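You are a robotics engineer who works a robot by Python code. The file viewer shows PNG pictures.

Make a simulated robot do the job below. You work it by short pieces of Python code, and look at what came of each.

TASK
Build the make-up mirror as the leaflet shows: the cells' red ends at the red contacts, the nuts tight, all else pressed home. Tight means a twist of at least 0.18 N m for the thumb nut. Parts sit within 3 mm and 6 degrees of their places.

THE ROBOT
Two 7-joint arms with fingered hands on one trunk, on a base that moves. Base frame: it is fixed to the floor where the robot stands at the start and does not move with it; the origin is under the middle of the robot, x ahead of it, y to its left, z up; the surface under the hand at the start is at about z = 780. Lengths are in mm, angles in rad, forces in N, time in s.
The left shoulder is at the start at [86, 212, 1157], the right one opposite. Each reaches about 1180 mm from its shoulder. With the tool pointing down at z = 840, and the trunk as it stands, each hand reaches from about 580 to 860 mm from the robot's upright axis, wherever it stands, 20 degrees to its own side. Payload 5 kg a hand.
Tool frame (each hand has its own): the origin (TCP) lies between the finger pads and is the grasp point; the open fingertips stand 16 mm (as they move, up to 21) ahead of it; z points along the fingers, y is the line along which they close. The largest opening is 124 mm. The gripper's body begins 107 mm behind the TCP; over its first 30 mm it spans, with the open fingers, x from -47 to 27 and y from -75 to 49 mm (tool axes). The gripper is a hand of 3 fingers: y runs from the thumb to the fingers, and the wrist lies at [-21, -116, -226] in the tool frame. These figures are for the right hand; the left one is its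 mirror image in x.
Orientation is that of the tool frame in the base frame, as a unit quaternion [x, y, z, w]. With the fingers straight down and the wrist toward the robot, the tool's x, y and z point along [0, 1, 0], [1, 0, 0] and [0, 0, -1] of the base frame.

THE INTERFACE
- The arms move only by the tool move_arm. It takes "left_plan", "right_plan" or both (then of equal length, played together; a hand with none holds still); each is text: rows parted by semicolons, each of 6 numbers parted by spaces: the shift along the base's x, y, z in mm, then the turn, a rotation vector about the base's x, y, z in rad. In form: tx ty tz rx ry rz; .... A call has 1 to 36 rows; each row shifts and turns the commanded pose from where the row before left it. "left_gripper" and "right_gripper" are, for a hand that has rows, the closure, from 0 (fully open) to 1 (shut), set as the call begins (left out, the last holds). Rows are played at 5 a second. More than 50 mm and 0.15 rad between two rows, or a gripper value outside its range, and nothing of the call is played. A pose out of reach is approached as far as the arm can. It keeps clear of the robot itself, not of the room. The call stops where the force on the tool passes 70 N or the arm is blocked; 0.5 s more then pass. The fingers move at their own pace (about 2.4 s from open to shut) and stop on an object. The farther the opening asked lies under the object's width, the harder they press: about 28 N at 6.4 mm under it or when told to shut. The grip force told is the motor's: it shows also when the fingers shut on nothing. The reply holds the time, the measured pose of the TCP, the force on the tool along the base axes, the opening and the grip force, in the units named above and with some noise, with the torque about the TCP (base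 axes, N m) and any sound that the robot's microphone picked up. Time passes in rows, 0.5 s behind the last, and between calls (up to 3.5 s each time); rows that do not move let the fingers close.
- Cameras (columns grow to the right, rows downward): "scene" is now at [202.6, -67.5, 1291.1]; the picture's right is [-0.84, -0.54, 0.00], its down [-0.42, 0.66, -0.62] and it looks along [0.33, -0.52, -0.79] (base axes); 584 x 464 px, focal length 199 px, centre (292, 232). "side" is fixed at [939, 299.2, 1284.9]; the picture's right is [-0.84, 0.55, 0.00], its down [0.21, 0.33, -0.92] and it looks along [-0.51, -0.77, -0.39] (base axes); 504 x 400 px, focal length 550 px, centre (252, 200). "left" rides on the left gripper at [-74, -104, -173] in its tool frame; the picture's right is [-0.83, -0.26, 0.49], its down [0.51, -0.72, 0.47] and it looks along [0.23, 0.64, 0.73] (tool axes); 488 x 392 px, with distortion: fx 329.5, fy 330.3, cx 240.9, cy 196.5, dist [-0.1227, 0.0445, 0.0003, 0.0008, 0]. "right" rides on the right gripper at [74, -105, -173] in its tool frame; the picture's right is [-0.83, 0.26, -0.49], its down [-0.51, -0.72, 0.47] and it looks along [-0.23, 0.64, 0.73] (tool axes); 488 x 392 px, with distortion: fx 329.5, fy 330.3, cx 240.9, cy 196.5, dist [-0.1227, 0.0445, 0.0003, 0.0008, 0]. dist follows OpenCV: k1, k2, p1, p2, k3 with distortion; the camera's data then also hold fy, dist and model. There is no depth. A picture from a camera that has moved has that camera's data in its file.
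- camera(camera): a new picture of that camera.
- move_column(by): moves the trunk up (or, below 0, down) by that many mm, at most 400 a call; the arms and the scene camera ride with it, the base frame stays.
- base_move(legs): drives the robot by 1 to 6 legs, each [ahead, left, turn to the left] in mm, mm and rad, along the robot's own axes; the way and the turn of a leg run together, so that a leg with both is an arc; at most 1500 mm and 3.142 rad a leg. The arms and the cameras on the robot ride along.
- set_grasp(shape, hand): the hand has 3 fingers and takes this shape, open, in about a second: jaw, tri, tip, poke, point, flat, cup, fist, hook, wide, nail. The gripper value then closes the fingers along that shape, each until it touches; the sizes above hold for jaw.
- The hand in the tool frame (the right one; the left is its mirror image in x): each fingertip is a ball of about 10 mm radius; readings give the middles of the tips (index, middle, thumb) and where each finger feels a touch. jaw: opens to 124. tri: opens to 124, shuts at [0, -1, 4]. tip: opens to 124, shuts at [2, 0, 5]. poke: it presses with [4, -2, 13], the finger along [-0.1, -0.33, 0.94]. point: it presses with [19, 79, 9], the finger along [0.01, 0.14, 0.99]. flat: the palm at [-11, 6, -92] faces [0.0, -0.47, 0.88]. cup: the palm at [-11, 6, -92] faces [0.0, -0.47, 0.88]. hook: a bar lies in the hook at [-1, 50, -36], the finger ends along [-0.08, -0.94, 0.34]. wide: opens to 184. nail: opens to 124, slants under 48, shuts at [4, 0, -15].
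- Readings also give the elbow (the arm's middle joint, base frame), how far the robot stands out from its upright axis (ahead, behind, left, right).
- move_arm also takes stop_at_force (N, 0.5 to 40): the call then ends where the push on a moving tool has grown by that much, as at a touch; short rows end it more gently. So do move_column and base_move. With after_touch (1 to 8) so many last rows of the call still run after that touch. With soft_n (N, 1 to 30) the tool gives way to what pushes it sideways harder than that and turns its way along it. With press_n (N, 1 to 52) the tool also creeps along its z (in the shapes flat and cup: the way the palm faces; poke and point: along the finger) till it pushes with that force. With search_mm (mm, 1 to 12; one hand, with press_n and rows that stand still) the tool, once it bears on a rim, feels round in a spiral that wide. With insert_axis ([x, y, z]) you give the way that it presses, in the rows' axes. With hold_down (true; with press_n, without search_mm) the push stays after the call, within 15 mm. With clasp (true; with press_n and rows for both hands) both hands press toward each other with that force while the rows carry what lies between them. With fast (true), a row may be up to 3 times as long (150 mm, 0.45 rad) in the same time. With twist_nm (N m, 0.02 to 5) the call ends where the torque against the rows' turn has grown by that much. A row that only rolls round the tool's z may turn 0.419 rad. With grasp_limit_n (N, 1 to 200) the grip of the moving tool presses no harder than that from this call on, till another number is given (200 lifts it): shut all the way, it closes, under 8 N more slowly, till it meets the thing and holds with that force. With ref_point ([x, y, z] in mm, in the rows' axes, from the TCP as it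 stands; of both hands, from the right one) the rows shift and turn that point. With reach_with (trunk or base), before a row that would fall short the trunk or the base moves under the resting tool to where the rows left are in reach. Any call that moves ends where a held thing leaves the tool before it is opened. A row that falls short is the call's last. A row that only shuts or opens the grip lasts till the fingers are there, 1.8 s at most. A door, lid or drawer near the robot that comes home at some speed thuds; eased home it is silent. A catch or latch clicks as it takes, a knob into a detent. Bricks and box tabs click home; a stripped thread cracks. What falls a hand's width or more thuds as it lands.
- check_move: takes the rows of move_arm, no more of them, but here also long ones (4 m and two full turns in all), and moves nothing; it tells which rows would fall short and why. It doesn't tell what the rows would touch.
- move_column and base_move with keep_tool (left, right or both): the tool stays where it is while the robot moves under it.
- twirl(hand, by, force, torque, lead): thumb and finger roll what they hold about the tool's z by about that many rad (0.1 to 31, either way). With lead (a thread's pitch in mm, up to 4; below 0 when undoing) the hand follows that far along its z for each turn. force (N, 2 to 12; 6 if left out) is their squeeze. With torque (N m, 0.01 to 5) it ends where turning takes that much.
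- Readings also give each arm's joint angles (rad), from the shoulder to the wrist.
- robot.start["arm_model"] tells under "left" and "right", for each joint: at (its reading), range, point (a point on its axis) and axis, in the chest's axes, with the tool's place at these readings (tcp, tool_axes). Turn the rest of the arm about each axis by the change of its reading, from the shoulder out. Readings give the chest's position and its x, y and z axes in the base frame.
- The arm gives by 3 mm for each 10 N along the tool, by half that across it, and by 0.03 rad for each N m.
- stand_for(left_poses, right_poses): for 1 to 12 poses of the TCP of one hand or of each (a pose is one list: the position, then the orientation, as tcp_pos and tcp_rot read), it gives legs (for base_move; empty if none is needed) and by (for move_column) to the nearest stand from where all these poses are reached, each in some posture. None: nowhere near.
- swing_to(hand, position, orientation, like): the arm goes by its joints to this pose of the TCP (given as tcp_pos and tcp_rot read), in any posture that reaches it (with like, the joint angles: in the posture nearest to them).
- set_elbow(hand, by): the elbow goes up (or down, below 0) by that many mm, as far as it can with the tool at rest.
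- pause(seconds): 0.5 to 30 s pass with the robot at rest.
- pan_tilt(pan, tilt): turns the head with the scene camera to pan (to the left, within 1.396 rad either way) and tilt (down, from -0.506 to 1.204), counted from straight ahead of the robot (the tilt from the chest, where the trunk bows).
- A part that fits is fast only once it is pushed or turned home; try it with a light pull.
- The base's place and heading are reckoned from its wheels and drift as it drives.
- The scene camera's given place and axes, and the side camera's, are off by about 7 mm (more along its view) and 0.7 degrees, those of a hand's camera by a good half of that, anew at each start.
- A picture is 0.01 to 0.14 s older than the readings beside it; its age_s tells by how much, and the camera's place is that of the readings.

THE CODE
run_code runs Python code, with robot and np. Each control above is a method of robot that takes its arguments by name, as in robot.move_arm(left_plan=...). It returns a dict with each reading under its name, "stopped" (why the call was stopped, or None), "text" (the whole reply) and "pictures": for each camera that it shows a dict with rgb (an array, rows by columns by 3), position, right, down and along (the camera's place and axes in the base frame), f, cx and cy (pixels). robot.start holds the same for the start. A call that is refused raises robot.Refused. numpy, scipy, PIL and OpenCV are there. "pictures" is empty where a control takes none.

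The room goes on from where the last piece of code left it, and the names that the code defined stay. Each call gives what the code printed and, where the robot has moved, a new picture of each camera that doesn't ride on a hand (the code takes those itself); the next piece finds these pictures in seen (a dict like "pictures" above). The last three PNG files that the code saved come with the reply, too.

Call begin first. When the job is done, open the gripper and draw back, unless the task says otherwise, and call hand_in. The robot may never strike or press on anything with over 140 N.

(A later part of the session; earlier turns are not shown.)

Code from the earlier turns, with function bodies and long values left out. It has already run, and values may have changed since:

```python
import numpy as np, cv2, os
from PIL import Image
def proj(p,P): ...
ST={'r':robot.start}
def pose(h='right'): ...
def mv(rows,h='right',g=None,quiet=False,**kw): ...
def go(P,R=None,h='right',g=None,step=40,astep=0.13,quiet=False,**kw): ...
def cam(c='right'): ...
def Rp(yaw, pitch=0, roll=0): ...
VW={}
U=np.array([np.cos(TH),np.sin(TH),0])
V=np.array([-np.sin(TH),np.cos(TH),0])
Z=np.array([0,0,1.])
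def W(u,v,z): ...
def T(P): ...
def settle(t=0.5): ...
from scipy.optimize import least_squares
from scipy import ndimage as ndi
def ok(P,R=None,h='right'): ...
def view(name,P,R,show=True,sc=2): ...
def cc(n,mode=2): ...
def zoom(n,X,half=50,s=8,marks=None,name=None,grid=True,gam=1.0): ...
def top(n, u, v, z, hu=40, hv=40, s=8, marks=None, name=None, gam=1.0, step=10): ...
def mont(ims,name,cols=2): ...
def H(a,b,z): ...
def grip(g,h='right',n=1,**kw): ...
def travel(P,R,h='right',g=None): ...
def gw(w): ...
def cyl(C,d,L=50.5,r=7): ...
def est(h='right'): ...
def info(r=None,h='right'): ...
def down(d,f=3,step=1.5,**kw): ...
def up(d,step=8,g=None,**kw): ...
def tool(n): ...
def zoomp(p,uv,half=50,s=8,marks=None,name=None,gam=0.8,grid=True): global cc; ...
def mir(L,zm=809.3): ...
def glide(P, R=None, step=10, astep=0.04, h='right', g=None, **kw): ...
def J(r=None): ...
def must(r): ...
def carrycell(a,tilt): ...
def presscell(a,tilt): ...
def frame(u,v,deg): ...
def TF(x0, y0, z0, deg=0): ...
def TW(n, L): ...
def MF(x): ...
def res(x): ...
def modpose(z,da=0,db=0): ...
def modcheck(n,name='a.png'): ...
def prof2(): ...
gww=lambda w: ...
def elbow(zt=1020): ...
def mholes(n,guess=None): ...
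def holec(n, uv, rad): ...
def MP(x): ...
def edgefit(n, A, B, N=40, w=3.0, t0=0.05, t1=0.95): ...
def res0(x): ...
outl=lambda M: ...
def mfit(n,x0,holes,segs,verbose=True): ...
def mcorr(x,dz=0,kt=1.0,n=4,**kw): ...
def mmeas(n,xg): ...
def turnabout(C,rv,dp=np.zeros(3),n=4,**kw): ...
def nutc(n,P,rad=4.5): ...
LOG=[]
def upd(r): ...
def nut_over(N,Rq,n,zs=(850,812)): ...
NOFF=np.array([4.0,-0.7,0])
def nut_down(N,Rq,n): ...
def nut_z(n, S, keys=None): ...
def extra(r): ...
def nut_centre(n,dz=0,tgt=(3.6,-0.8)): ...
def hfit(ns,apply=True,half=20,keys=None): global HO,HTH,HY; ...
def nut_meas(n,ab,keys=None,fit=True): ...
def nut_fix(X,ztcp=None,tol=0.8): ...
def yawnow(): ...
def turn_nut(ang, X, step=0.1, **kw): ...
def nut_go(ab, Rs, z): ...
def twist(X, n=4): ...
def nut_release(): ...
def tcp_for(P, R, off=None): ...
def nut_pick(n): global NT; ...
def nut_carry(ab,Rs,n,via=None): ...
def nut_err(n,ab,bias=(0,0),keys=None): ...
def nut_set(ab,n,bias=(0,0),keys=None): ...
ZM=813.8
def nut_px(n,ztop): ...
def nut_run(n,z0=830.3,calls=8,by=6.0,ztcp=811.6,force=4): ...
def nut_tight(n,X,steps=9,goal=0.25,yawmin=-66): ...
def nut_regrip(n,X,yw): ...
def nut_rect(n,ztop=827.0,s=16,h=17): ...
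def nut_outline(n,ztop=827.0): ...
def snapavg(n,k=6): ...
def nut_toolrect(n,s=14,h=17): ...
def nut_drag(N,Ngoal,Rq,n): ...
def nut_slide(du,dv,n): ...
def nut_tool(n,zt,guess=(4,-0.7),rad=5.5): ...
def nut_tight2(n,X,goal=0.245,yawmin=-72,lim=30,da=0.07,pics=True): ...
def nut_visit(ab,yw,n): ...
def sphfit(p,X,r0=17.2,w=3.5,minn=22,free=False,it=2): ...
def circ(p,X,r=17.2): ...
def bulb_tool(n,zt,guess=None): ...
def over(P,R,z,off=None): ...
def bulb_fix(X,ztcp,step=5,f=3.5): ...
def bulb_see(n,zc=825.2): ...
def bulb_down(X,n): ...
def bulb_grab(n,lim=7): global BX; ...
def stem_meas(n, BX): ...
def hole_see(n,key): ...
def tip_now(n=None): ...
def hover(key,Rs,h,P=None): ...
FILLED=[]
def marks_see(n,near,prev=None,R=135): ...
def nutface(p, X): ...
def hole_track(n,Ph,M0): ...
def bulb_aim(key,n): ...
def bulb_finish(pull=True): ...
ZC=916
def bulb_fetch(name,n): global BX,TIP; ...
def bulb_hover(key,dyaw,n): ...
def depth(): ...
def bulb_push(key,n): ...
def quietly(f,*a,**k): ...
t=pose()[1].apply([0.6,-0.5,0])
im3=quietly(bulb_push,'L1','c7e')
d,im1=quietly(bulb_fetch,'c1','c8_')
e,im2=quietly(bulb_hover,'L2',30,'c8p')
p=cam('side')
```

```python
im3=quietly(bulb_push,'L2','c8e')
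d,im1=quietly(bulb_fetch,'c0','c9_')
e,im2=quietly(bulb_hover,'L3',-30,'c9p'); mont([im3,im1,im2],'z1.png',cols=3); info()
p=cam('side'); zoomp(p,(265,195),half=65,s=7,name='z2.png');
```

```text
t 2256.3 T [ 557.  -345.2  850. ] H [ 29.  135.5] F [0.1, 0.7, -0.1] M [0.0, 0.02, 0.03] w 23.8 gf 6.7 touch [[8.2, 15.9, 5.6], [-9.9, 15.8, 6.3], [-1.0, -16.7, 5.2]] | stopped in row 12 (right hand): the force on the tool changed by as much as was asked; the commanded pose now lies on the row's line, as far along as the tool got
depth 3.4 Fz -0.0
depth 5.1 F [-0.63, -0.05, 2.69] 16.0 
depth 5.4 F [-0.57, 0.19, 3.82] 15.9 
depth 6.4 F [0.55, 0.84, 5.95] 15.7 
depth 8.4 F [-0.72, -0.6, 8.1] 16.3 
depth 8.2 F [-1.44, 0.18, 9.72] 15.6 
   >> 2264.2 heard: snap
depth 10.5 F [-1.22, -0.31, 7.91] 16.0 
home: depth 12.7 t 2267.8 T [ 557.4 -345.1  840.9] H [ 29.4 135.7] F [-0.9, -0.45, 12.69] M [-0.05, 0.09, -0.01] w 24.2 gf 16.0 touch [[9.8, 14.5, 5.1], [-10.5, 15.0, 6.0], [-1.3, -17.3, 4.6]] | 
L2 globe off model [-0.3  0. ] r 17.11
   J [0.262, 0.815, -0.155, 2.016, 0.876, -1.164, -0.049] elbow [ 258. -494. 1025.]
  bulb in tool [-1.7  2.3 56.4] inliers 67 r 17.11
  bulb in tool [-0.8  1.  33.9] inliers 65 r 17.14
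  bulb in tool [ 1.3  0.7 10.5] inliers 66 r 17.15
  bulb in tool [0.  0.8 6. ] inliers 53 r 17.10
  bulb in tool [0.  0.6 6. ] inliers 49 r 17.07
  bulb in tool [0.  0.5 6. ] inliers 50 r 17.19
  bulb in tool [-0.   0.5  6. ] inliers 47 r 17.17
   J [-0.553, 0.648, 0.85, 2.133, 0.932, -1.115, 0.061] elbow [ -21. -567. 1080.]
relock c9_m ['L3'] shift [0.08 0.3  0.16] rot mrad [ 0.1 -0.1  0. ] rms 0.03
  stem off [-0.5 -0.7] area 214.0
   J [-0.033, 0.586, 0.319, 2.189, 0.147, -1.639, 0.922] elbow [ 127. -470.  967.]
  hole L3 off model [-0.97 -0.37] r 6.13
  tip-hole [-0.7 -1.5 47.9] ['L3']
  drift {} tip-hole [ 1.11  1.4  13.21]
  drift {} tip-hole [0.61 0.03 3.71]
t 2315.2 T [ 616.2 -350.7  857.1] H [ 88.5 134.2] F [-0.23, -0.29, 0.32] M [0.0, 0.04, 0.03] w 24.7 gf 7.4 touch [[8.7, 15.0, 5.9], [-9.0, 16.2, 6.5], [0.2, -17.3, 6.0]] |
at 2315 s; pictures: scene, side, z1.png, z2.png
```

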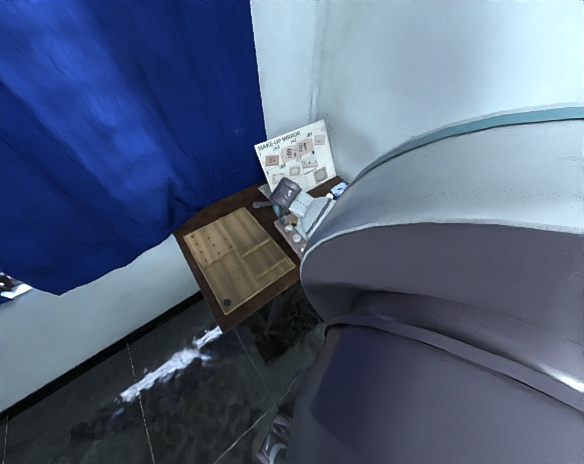

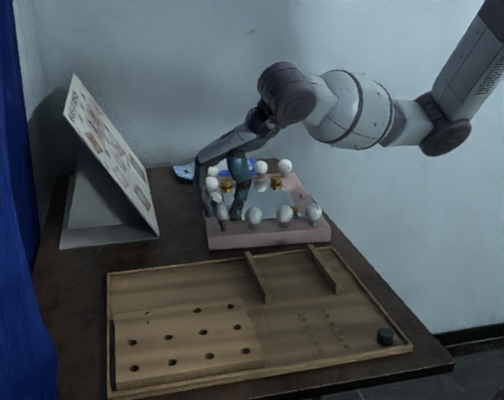

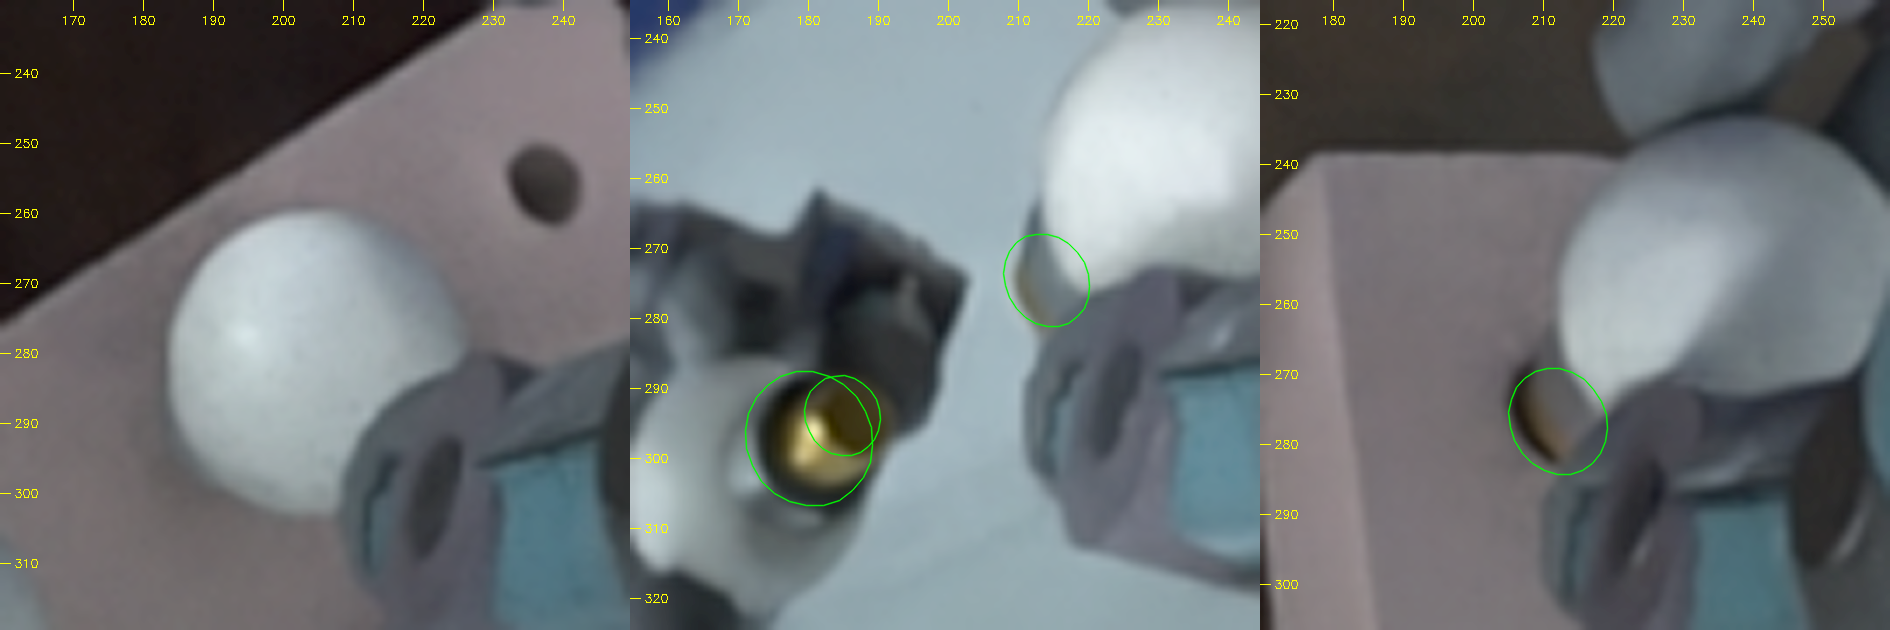

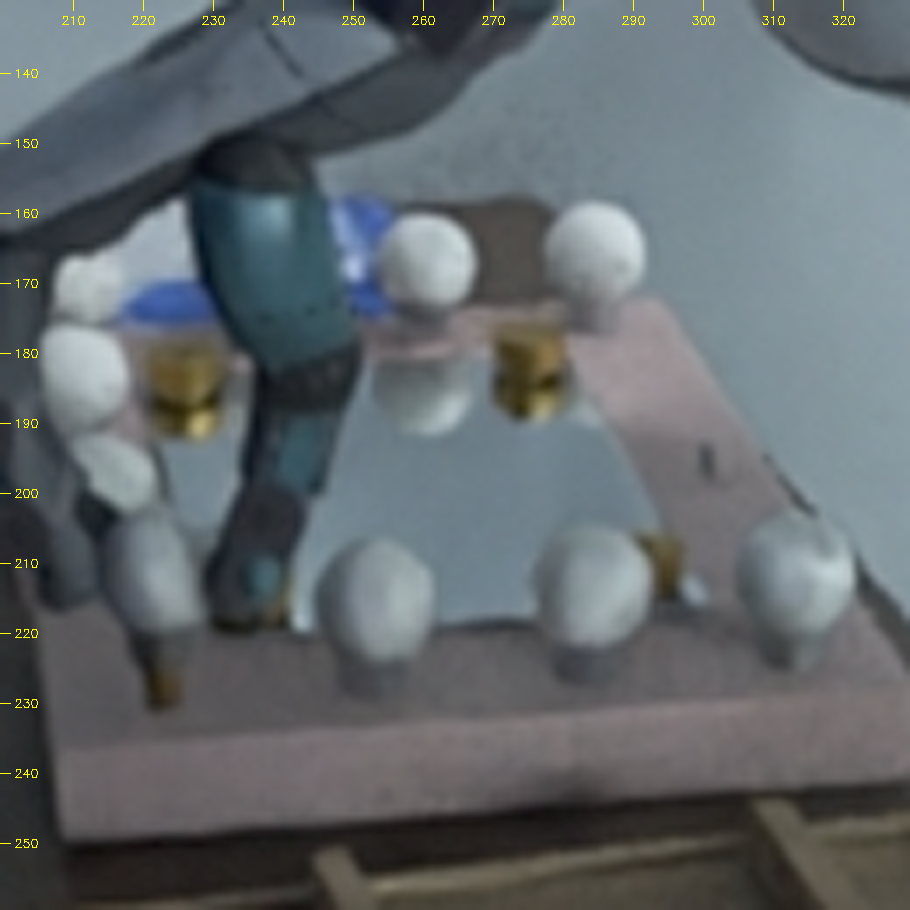

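```python
im3=quietly(bulb_push,'L3','c9e'); print(len(FILLED),len(LOG))
must(go(np.r_[est()[0][:2],ZC],quiet=True)); travel(W(600,-250,ZC),Rp(0),g=gw(44)); J()
travel(W(540,-80,880),Rp(30)); J()
view('k4',W(490,-30,850),Rp(40),show=False); snapavg('k4',4); J()
view('k5',W(455,-15,850),Rp(40),show=False); snapavg('k5',4); J()
a=zoom('k4',W(446,8,797),half=40,s=8,gam=0.5); b=zoom('k5',W(446,8,797),half=40,s=8,gam=0.5)
c=top('k4',446,8,802,hu=40,hv=40,s=8,gam=0.5); d=top('k5',446,8,802,hu=40,hv=40,s=8,gam=0.5)
mont([a,b,c,d],'z1.png')
p=cam('side'); zoomp(p,(385,335),half=30,s=12,name='z2.png',gam=0.5);
```

```text
t 2317.9 T [ 616.9 -349.8  850.2] H [ 89.1 135.1] F [1.6, -0.9, -0.9] M [-0.04, -0.06, 0.02] w 25.0 gf 7.2 touch [[7.9, 15.4, 6.8], [-9.3, 15.8, 7.2], [0.9, -15.7, 6.5]] | stopped in row 10 (right hand): the force on the tool changed by as much as was asked; the commanded pose now lies on the row's line, as far along as the tool got
depth 3.5 Fz -0.4
depth 5.5 F [0.86, -0.29, 1.84] 16.4 
depth 5.1 F [0.9, 0.04, 4.19] 16.4 
depth 6.2 F [0.01, 0.11, 6.32] 15.8 
depth 6.5 F [-0.67, 1.42, 8.16] 15.9 
depth 8.2 F [0.08, 0.24, 10.12] 16.1 
   >> 2326.0 heard: snap
depth 10.9 F [-0.27, 0.07, 7.9] 16.2 
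home: depth 10.8 t 2329.8 T [ 617.  -348.3  843.4] H [ 89.1 136.7] F [0.37, 0.53, 14.56] M [0.02, 0.04, -0.05] w 25.2 gf 16.4 touch [[8.5, 16.0, 6.2], [-8.6, 15.2, 5.9], [0.3, -16.3, 5.2]] | 
L3 globe off model [-0.3 -1. ] r 17.17
10 10
   J [-0.138, 0.792, 0.284, 2.225, 0.695, -1.237, 0.298] elbow [ 139. -546. 1037.]
   J [0.08, 0.799, -0.147, 2.253, 0.745, -1.182, 0.054] elbow [ 201. -511. 1016.]
k4 [491.1 -30.6 847.6] elbow [ 197. -495. 1001.] None
   J [0.089, 0.752, -0.274, 2.26, 0.723, -1.159, -0.045] elbow [ 197. -495. 1001.]
k5 [452.9 -14.2 850.8] elbow [ 181. -489.  993.] None
   J [0.054, 0.73, -0.307, 2.332, 0.639, -1.187, 0.0] elbow [ 181. -489.  993.]
at 2344 s; pictures: scene, side, z1.png, z2.png
```

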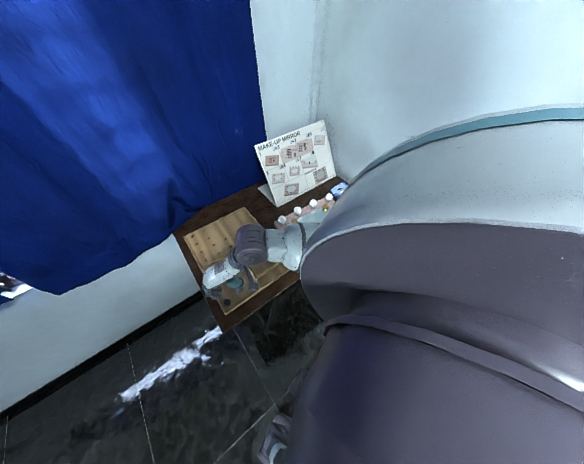

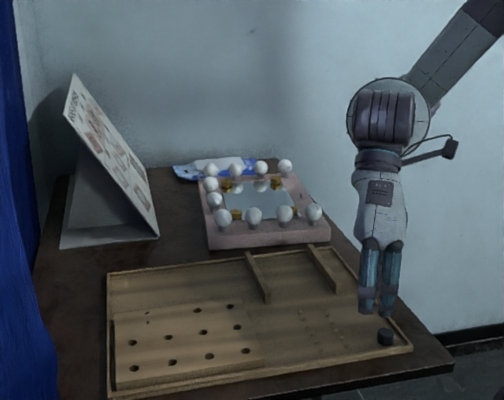

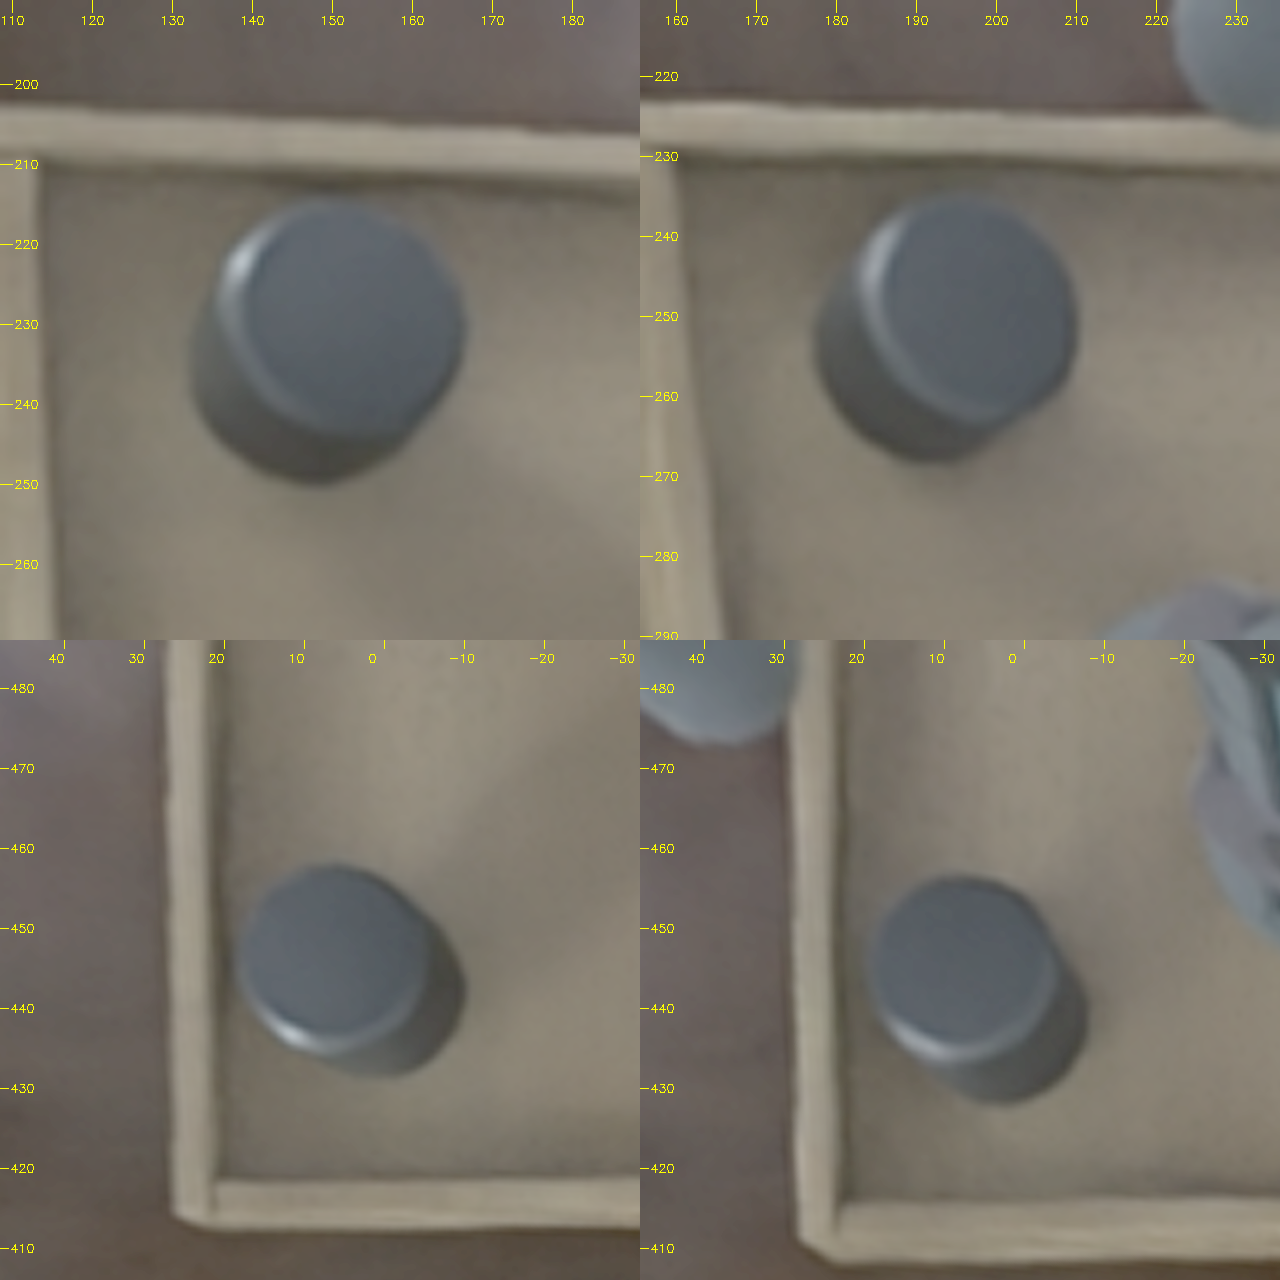

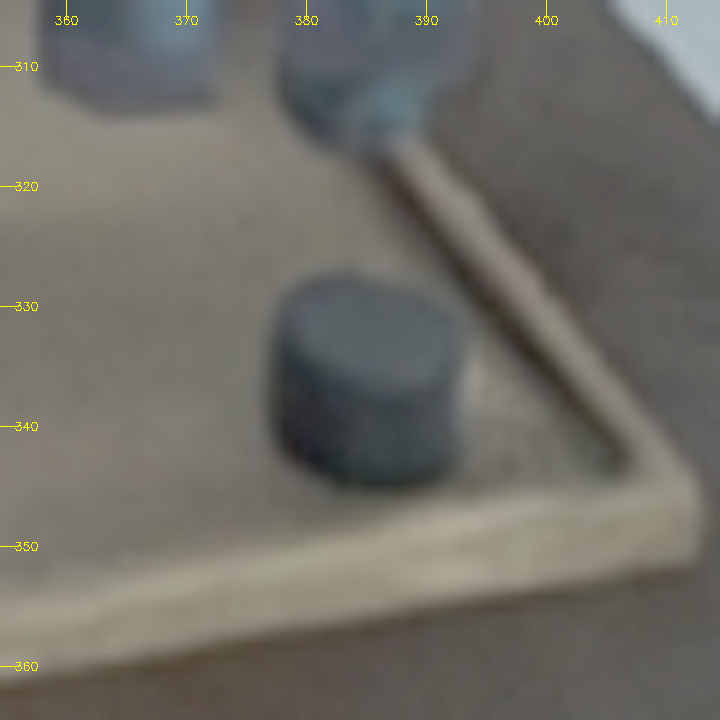

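```python
from scipy.spatial import ConvexHull
def knob_hull(p,C,r,h,ch=1.5,ax=Z):
    pts=np.concatenate([cyl(C,ax,0.01,r)[0],cyl(C+ax*(h-ch),ax,0.01,r)[0],cyl(C+ax*h,ax,0.01,r-ch)[0]])
    uv=proj(p,pts); return uv[ConvexHull(uv).vertices]
def hull_edges(p,Hh,w=3.0,N=90):
    Hc=np.r_[Hh,Hh[:1]]; s=np.r_[0,np.cumsum(np.linalg.norm(np.diff(Hc,axis=0),axis=1))]; t=np.linspace(0,s[-1],N,endpoint=False)
    P=np.c_[np.interp(t,s,Hc[:,0]),np.interp(t,s,Hc[:,1])]; Tn=np.roll(P,-2,0)-np.roll(P,2,0); Nn=np.c_[Tn[:,1],-Tn[:,0]]; Nn/=np.linalg.norm(Nn,axis=1)[:,None]
    if ((P-P.mean(0))*Nn).sum()<0: Nn=-Nn
    ds=np.arange(-w,w,0.1); q=(P[:,None]+ds[None,:,None]*Nn[:,None]).astype(np.float32)
    I=cv2.remap(p['rgb'][...,0].astype(np.float32),q[...,0],q[...,1],cv2.INTER_CUBIC); G=np.gradient(ndi.gaussian_filter1d(I,3,axis=1),axis=1); j=G.argmax(1)
    g=(G.max(1)>0.7)&(j>2)&(j<len(ds)-3); return q[np.arange(N),j][g]
def hull_res(Hh,E): 
    Hc=Hh.astype(np.float32)[:,None]; return np.array([cv2.pointPolygonTest(Hc,(float(e[0]),float(e[1])),True) for e in E])
ns=['k4','k5']; x=np.array([446,7,445.5,7.5,12,18.])
for it in range(3):
    E=[hull_edges(cc(n),knob_hull(cc(n),W(x[2*i],x[2*i+1],785.7),x[4],x[5])) for i,n in enumerate(ns)]
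    f=lambda x:np.concatenate([hull_res(knob_hull(cc(n),W(x[2*i],x[2*i+1],785.7),x[4],x[5]),E[i]) for i,n in enumerate(ns)])
    s=least_squares(f,x,loss='soft_l1',f_scale=0.3,jac=lambda x:np.array([(f(x+0.05*e)-f(x-0.05*e))/0.1 for e in np.eye(6)]).T); x=s.x; print(x.round(2),np.median(abs(s.fun)).round(2),[len(e) for e in E])
KN=W((x[0]+x[2])/2,(x[1]+x[3])/2,785.7); KR,KH=x[4],x[5]
must(up(20,step=20)); r=upd(robot.set_grasp(shape='nail',hand='right')); grip(gw(37),n=1,grasp_limit_n=30)
Rq=Rp(32,2)
travel(tcp_for(np.r_[KN[:2],860],Rq),Rq); must(go(tcp_for(np.r_[KN[:2],818],Rq),Rq,step=8,quiet=True,stop_at_force=4)); settle(); info(); J()
snapavg('k6',3); zoom('k6',(230,255),half=60,s=7,gam=0.55,marks=cyl(KN+Z*KH/2,Z,KH,KR),name='z1.png');
```

```text
[447.13   7.11 446.18   8.12  11.63  15.96] 0.2 [79, 74]
[447.18   6.61 446.05   7.76  11.29  16.92] 0.24 [77, 74]
[447.16   6.59 446.09   7.72  11.26  16.88] 0.26 [77, 75]
t 2344.7 T [453.9 -14.9 873.2] H [-96.7 458. ] F [0.1, -0.5, 0.4] M [0.02, -0.02, -0.02] w 43.2 gf 0.0 touch None | 
t 2351.9 T [450.7   4.1 818.6] H [-101.1  476.7] F [-0.29, -0.05, -0.75] M [0.05, 0.0, 0.0] w 36.6 gf 0.0 touch None | 
   J [0.0, 0.63, -0.332, 2.299, 0.449, -1.131, 0.101] elbow [ 141. -467.  966.]
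at 2352 s; pictures: scene, side, z1.png
```

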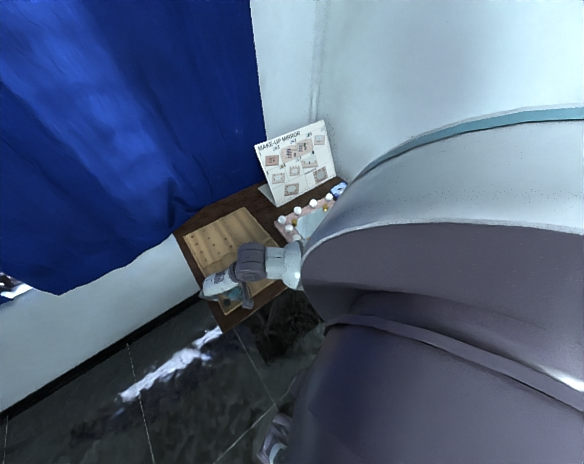

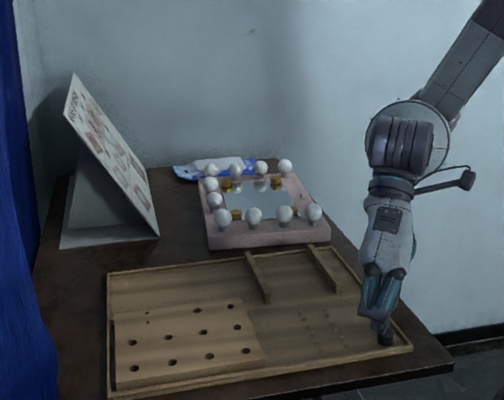

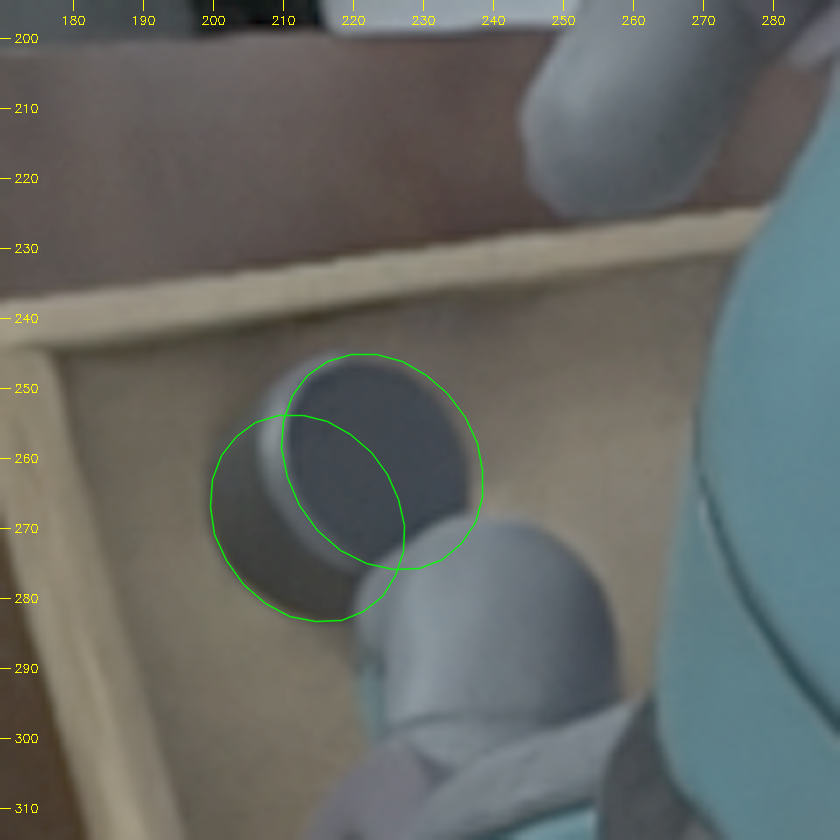

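```python
def knob_tool(n,zb,g=(4.0,-0.7),ax=None,show=None):
    # the knob's bottom centre in the tool frame (tool z = zb); ax: its axis (up) in the tool frame
    q=tool(n); ax=VW[n]['R'].inv().apply(Z) if ax is None else ax; x=np.array(g,float)
    for it in range(3):
        E=hull_edges(q,knob_hull(q,np.r_[x,zb],KR,KH,ax=ax),w=4.0 if it==0 else 2.5)
        E=E[~((E[:,0]>221)&(E[:,1]>256))&~((E[:,0]>237)&(E[:,1]<238))&(E[:,0]<268)]
        f=lambda x:hull_res(knob_hull(q,np.r_[x,zb],KR,KH,ax=ax),E)
        s=least_squares(f,x,loss='cauchy',f_scale=0.4,jac=lambda x:np.array([(f(x+0.05*e)-f(x-0.05*e))/0.1 for e in np.eye(2)]).T); x=s.x
    X=np.r_[x,zb]; print('  knob bottom in tool',X.round(1),'edges',len(E),'med',np.median(abs(s.fun)).round(2))
    im=zoomp(q,(240,250),half=45,s=7,gam=0.55,marks=[cyl(X,ax,0.01,KR)[0],cyl(X+ax*KH,ax,0.01,KR-1.5)[0]])
    if show: Image.fromarray(im).save(show)
    return X,ax,im
def knob_centre(n,ztcp,step=4):
    settle(); snapavg(n,3); zb=est()[0][2]-785.7; ax=VW[n]['R'].inv().apply(Z)
    g=NOFF[:2]-ax[:2]*(zb+15)
    X,ax,im=knob_tool(n,zb,g); e=X[:2]-g; print('  off',e.round(1))
    if np.linalg.norm(e)>4.5: raise RuntimeError('off')
    if ztcp is not None:
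        d=pose()[1].apply([e[0],e[1],0]); d[2]=ztcp-est()[0][2]; k=int(np.linalg.norm(d)/step)+2
        must(mv([list(d/k)+[0,0,0]]*k+[[0]*6]*2,quiet=True,stop_at_force=4))
    return X,ax,im
knob_centre('k7',802); knob_centre('k7',793)
r=down(12,f=2.8,step=1.0); settle(); info()
r=mv([[0,0,0.6,0,0,0]]*2+[[0]*6]*2,quiet=True); info(r)
X,ax,im1=knob_centre('k8',None)
r=mv([[0]*6]*8,g=gw(14),quiet=True,grasp_limit_n=3.5); info(r); r=settle(); info(r)
X,ax,im2=knob_centre('k9',None); mont([im1,im2],'z1.png')
```

```text
knob bottom in tool [ 5.7 -0.9 32.7] edges 56 med 0.25
  off [1.7 1.4]
  knob bottom in tool [ 3.2 -2.1 16. ] edges 47 med 0.17
  off [-0.8 -0.3]
t 2358.7 T [449.8   6.8 785.5] H [-102.2  479.4] F [0.0, -0.4, 1.7] M [0.03, -0.03, 0.03] w 36.4 gf 0.0 touch [[9.8, 22.5, -4.3], None, None] | stopped in row 10 (right hand): the force on the tool changed by as much as was asked; the commanded pose now lies on the row's line, as far along as the tool got
t 2359.2 T [449.9   6.9 785.5] H [-102.1  479.4] F [-0.62, -0.64, 1.65] M [0.05, -0.03, 0.01] w 36.3 gf 0.1 touch [[9.0, 22.7, -4.3], None, None] | 
t 2360.2 T [449.8   6.8 785.9] H [-102.2  479.3] F [-0.64, -0.47, 1.21] M [0.01, -0.05, 0.0] w 37.1 gf 0.1 touch [[9.0, 25.0, -4.2], None, None] | 
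  knob bottom in tool [ 5.3 -0.7  0.6] edges 25 med 0.11
  off [1.3 0.6]
t 2363.6 T [449.7   6.7 786. ] H [-102.3  479.3] F [-0.04, -0.18, 0.07] M [0.02, 0.02, 0.01] w 18.8 gf 3.6 touch [[4.9, 10.0, -14.1], None, [3.0, -14.3, -13.4]] | 
t 2364.1 T [449.7   6.7 785.9] H [-102.3  479.3] F [0.05, -0.11, 0.28] M [-0.01, 0.02, 0.01] w 18.8 gf 3.5 touch [[4.9, 10.2, -13.4], None, [3.0, -13.2, -14.1]] | 
  knob bottom in tool [ 5.7 -2.9  0.6] edges 27 med 0.19
  off [ 1.8 -1.6]
at 2365 s; pictures: scene, side, z1.png
```

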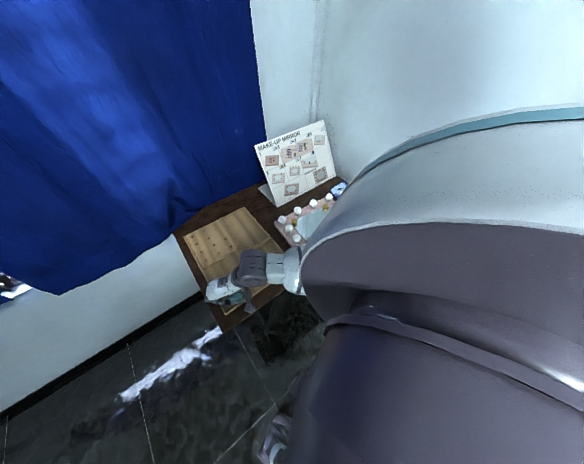

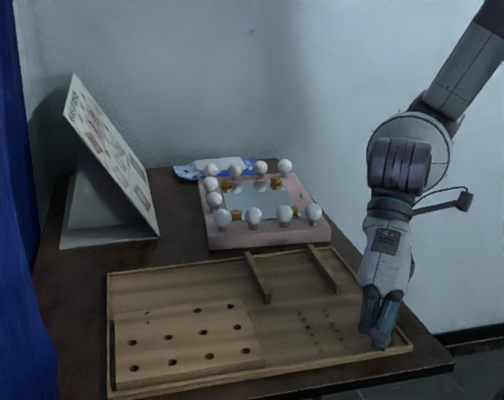

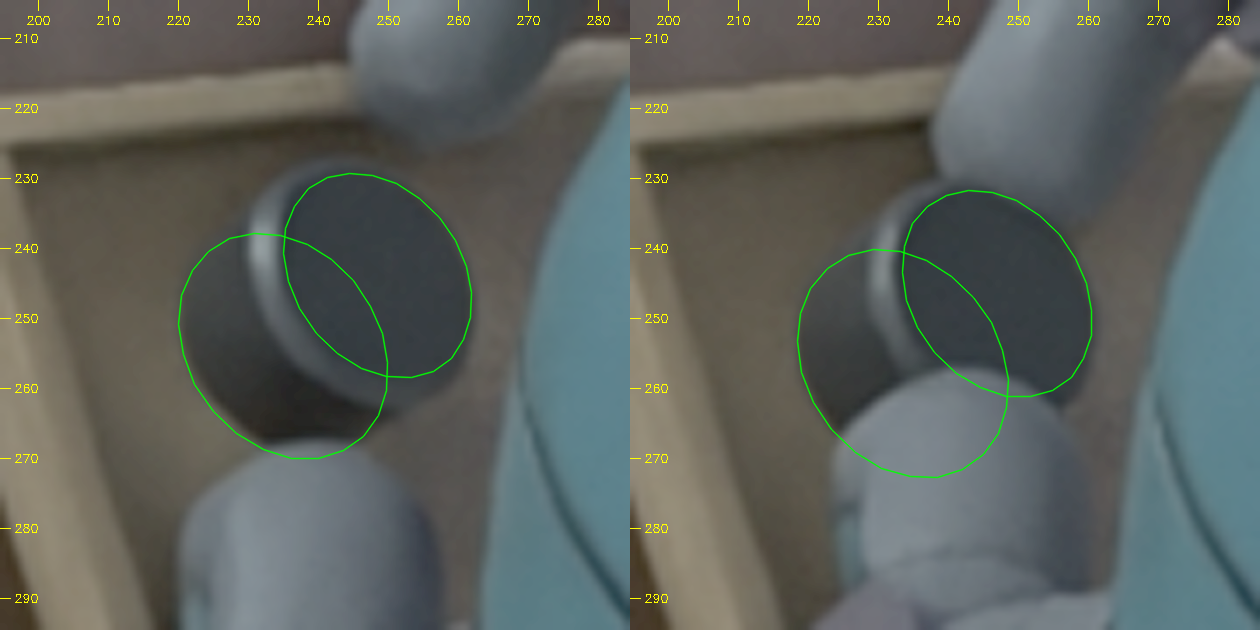

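```python
d=12*U-47*V+0.5*Z; k=15
r=mv([list(d/k)+[0,0,0]]*k+[[0]*6],quiet=True,stop_at_force=4); info(r)
grip(gw(37),n=2,grasp_limit_n=30); info(); must(up(8,step=4)); settle()
X,ax,im1=knob_centre('k10',None); KN=TW('k10',[X])[0]; print(T(KN).round(1))
Rq=Rp(54,2); print(ok(tcp_for(np.r_[KN[:2],783],Rq),Rq))
must(up(14,step=7)); must(go(tcp_for(np.r_[KN[:2],806],Rq),Rq,astep=0.06,quiet=True)); J()
knob_centre('k11',792); knob_centre('k11',786,step=2)
r=down(8,f=2.8,step=0.8); settle(); info()
X,ax,im2=knob_centre('k12',None); mont([im1,im2],'z1.png')
```

```text
t 2368.0 T [461.6 -40.8 785.4] H [-87.2 432.7] F [-0.1, 0.1, 0.6] M [0.0, 0.0, -0.02] w 18.8 gf 3.5 touch [[4.8, 10.2, -14.5], None, [3.1, -13.5, -13.7]] | 
t 2369.6 T [461.7 -40.6 785.6] H [-87.  432.8] F [0.07, -0.13, 0.12] M [-0.02, 0.0, 0.01] w 35.9 gf 0.0 touch None | 
t 2370.4 T [461.2 -40.1 794.3] H [-87.6 433.4] F [-0.1, 0.2, -0.6] M [0.01, -0.01, -0.02] w 35.9 gf 0.1 touch None | 
  knob bottom in tool [ 5.7 -4.1  8.4] edges 55 med 0.22
  off [ 1.7 -2.6]
[454.6 -40.  785.5]
True
t 2372.2 T [461.7 -40.6 808.5] H [-87.  432.8] F [0.5, 0.2, 0.1] M [0.01, -0.04, 0.01] w 35.9 gf 0.1 touch None | 
   J [0.07, 0.904, -0.394, 2.197, 0.909, -0.923, -0.295] elbow [ 210. -539. 1049.]
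  knob bottom in tool [ 4.4 -0.6 21.2] edges 58 med 0.12
  off [0.4 1.3]
  knob bottom in tool [ 3.4 -0.9  5.7] edges 38 med 0.2
  off [-0.6  0.5]
t 2380.2 T [459.9 -38.3 781.8] H [-89. 435.] F [-0.3, -0.2, 0.3] M [-0.03, 0.01, 0.02] w 36.9 gf 0.1 touch [None, None, [3.4, -30.3, -6.2]] | stopped in row 7 (right hand): the force on the tool changed by as much as was asked; the commanded pose now lies on the row's line, as far along as the tool got
t 2380.7 T [460.  -38.2 781.8] H [-88.9 435.2] F [0.11, 0.08, 0.06] M [-0.04, -0.02, 0.02] w 36.9 gf 0.1 touch [None, None, [3.3, -30.6, -6.3]] | 
  knob bottom in tool [ 3.9 -2.  -3.6] edges 26 med 0.19
  off [-0.1 -1. ]
at 2381 s; pictures: scene, side, z1.png
```

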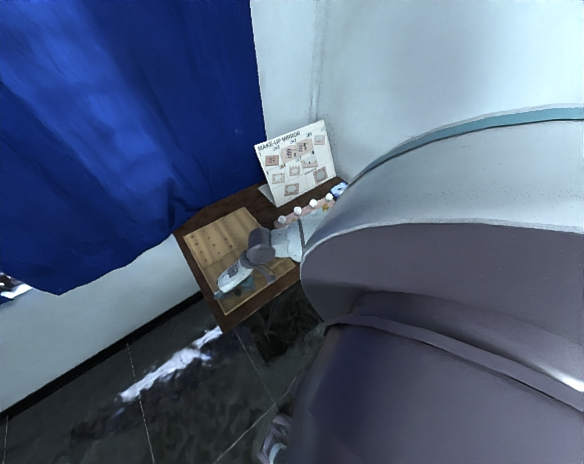

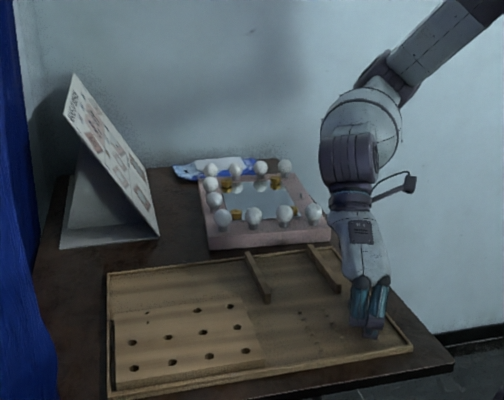

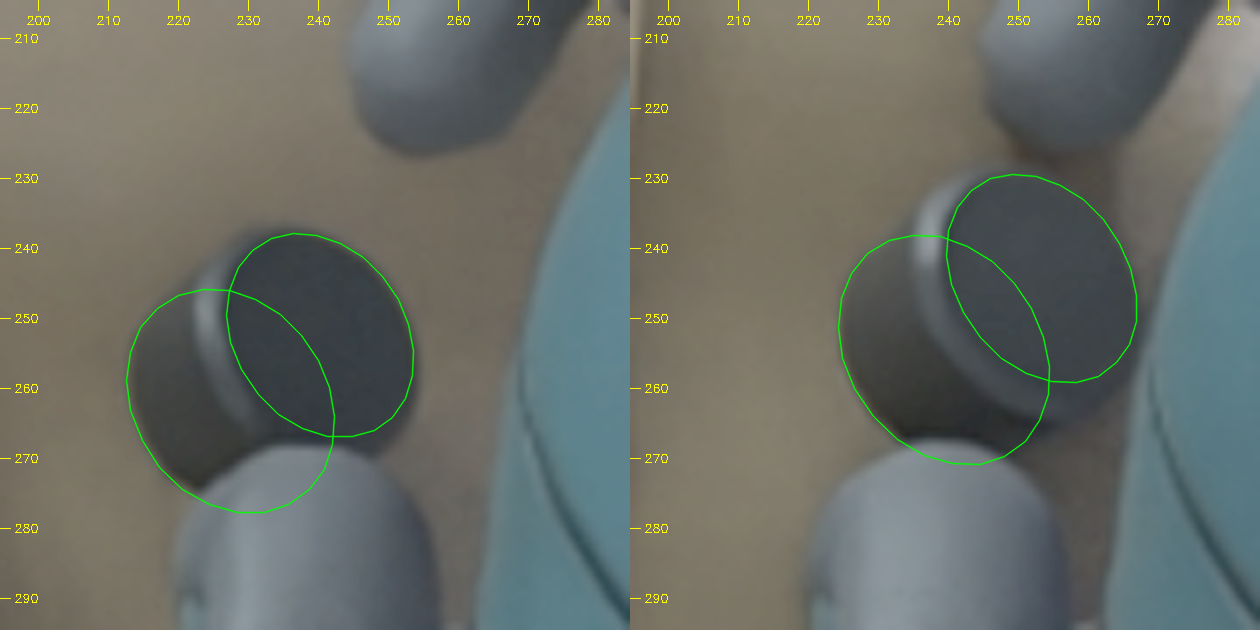

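```python
mv([[0,0,0.7,0,0,0]]*2+[[0]*6],quiet=True)
r=mv([[0]*6]*10,g=1.0,quiet=True,grasp_limit_n=6); info(r); settle(); info()
KX,KA,im1=knob_centre('k13',None)
must(up(24,step=6)); settle(); info(); snapavg('k14',3); X,_,im2=knob_tool('k14',KX[2],KX[:2],KA)
if np.linalg.norm(X-KX)>1.5 or ST['r']['right_grip_width']<15: raise RuntimeError('hold')
must(glide(np.r_[est()[0][:2],885],step=10))
must(glide(W(540,-150,890),Rp(25,2),step=13)); must(glide(W(560,-300,890),Rp(0,2),step=13)); J()
Rk=Rp(-18,2)
must(glide(H(0,-10,890),Rk,step=13)); must(glide(H(0,-10,842),Rk,step=9)); settle(); info(); J()
snapavg('k15',6); X,_,im2=knob_tool('k15',KX[2],KX[:2],KA)
L=TW('k15',[cyl(X,KA,0.01,KR)[0],X])
im3=zoom('k15',(205,275),half=35,s=14,gam=0.4); im4=zoom('k15',(205,275),half=35,s=9,gam=0.5,marks=mir(L,ZM))
mont([im1,im2,im4],'z1.png',cols=3); Image.fromarray(im3).save('z2.png')
```

```text
t 2385.1 T [459.4 -38.3 782. ] H [-89.5 435. ] F [0.0, 0.08, -0.01] M [-0.01, 0.02, -0.01] w 17.3 gf 6.2 touch [[4.1, 9.9, -15.5], None, [2.6, -13.9, -16.0]] | 
t 2385.6 T [459.4 -38.3 782. ] H [-89.5 435. ] F [0.12, -0.07, 0.02] M [0.0, 0.01, 0.02] w 17.3 gf 6.0 touch [[5.3, 9.6, -14.4], None, [3.1, -14.2, -16.8]] | 
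  knob bottom in tool [ 4.5 -2.4 -3.4] edges 27 med 0.13
  off [ 0.5 -1.3]
t 2387.3 T [459.7 -38.6 804.6] H [-89.2 434.7] F [0.0, 0.0, -0.7] M [0.0, 0.0, 0.02] w 17.3 gf 5.4 touch [[5.7, 10.2, -15.5], None, [2.9, -14.2, -16.6]] | 
t 2387.8 T [459.8 -38.5 804.6] H [-89.1 434.9] F [-0.19, -0.03, -0.11] M [0.01, 0.0, 0.0] w 17.3 gf 5.7 touch [[4.9, 10.0, -15.8], None, [2.9, -14.0, -16.4]] | 
  knob bottom in tool [ 4.4 -2.4 -3.4] edges 33 med 0.1
t 2390.1 T [460.5 -39.7 885.6] H [-88.4 433.7] F [-0.4, 0.5, -0.4] M [-0.02, 0.05, 0.02] w 17.3 gf 5.8 touch [[5.7, 10.0, -14.9], None, [4.3, -14.5, -15.9]] | 
t 2393.5 T [ 538.  -149.1  888.9] H [ -3.4 329.9] F [0.3, -0.1, -1.0] M [0.0, 0.0, 0.03] w 17.3 gf 5.7 touch [[4.7, 10.1, -14.8], None, [3.4, -13.8, -15.3]] | 
t 2396.7 T [ 561.4 -299.6  889.8] H [ 30.3 181.4] F [0.5, -0.4, 0.1] M [-0.01, -0.02, -0.04] w 17.3 gf 6.2 touch [[5.1, 9.7, -15.2], None, [3.7, -13.4, -16.6]] | 
   J [-0.443, 0.862, 0.417, 2.239, 0.726, -0.988, 0.316] elbow [  76. -592. 1100.]
t 2400.5 T [ 517.8 -488.5  892.3] H [ -0.2 -10.1] F [-0.3, -0.2, -0.3] M [0.0, -0.01, -0.01] w 17.3 gf 6.2 touch [[5.2, 10.8, -14.2], None, [3.8, -14.4, -16.1]] | 
t 2402.5 T [ 516.3 -488.7  840.2] H [ -1.7 -10.4] F [0.4, -0.2, -0.2] M [0.01, 0.0, 0.0] w 17.3 gf 5.8 touch [[5.0, 9.9, -14.8], None, [4.1, -14.3, -15.8]] | 
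t 2403.0 T [ 516.4 -488.8  840.4] H [ -1.6 -10.4] F [0.09, 0.13, -0.3] M [0.03, 0.01, 0.03] w 17.3 gf 6.3 touch [[5.4, 9.4, -14.4], None, [4.0, -14.5, -15.7]] | 
   J [-0.651, 0.654, 0.7, 2.072, 0.784, -0.864, 0.213] elbow [ -44. -569. 1098.]
  knob bottom in tool [ 4.8 -2.5 -3.4] edges 32 med 0.11
at 2403 s; pictures: scene, side, z1.png, z2.png
```

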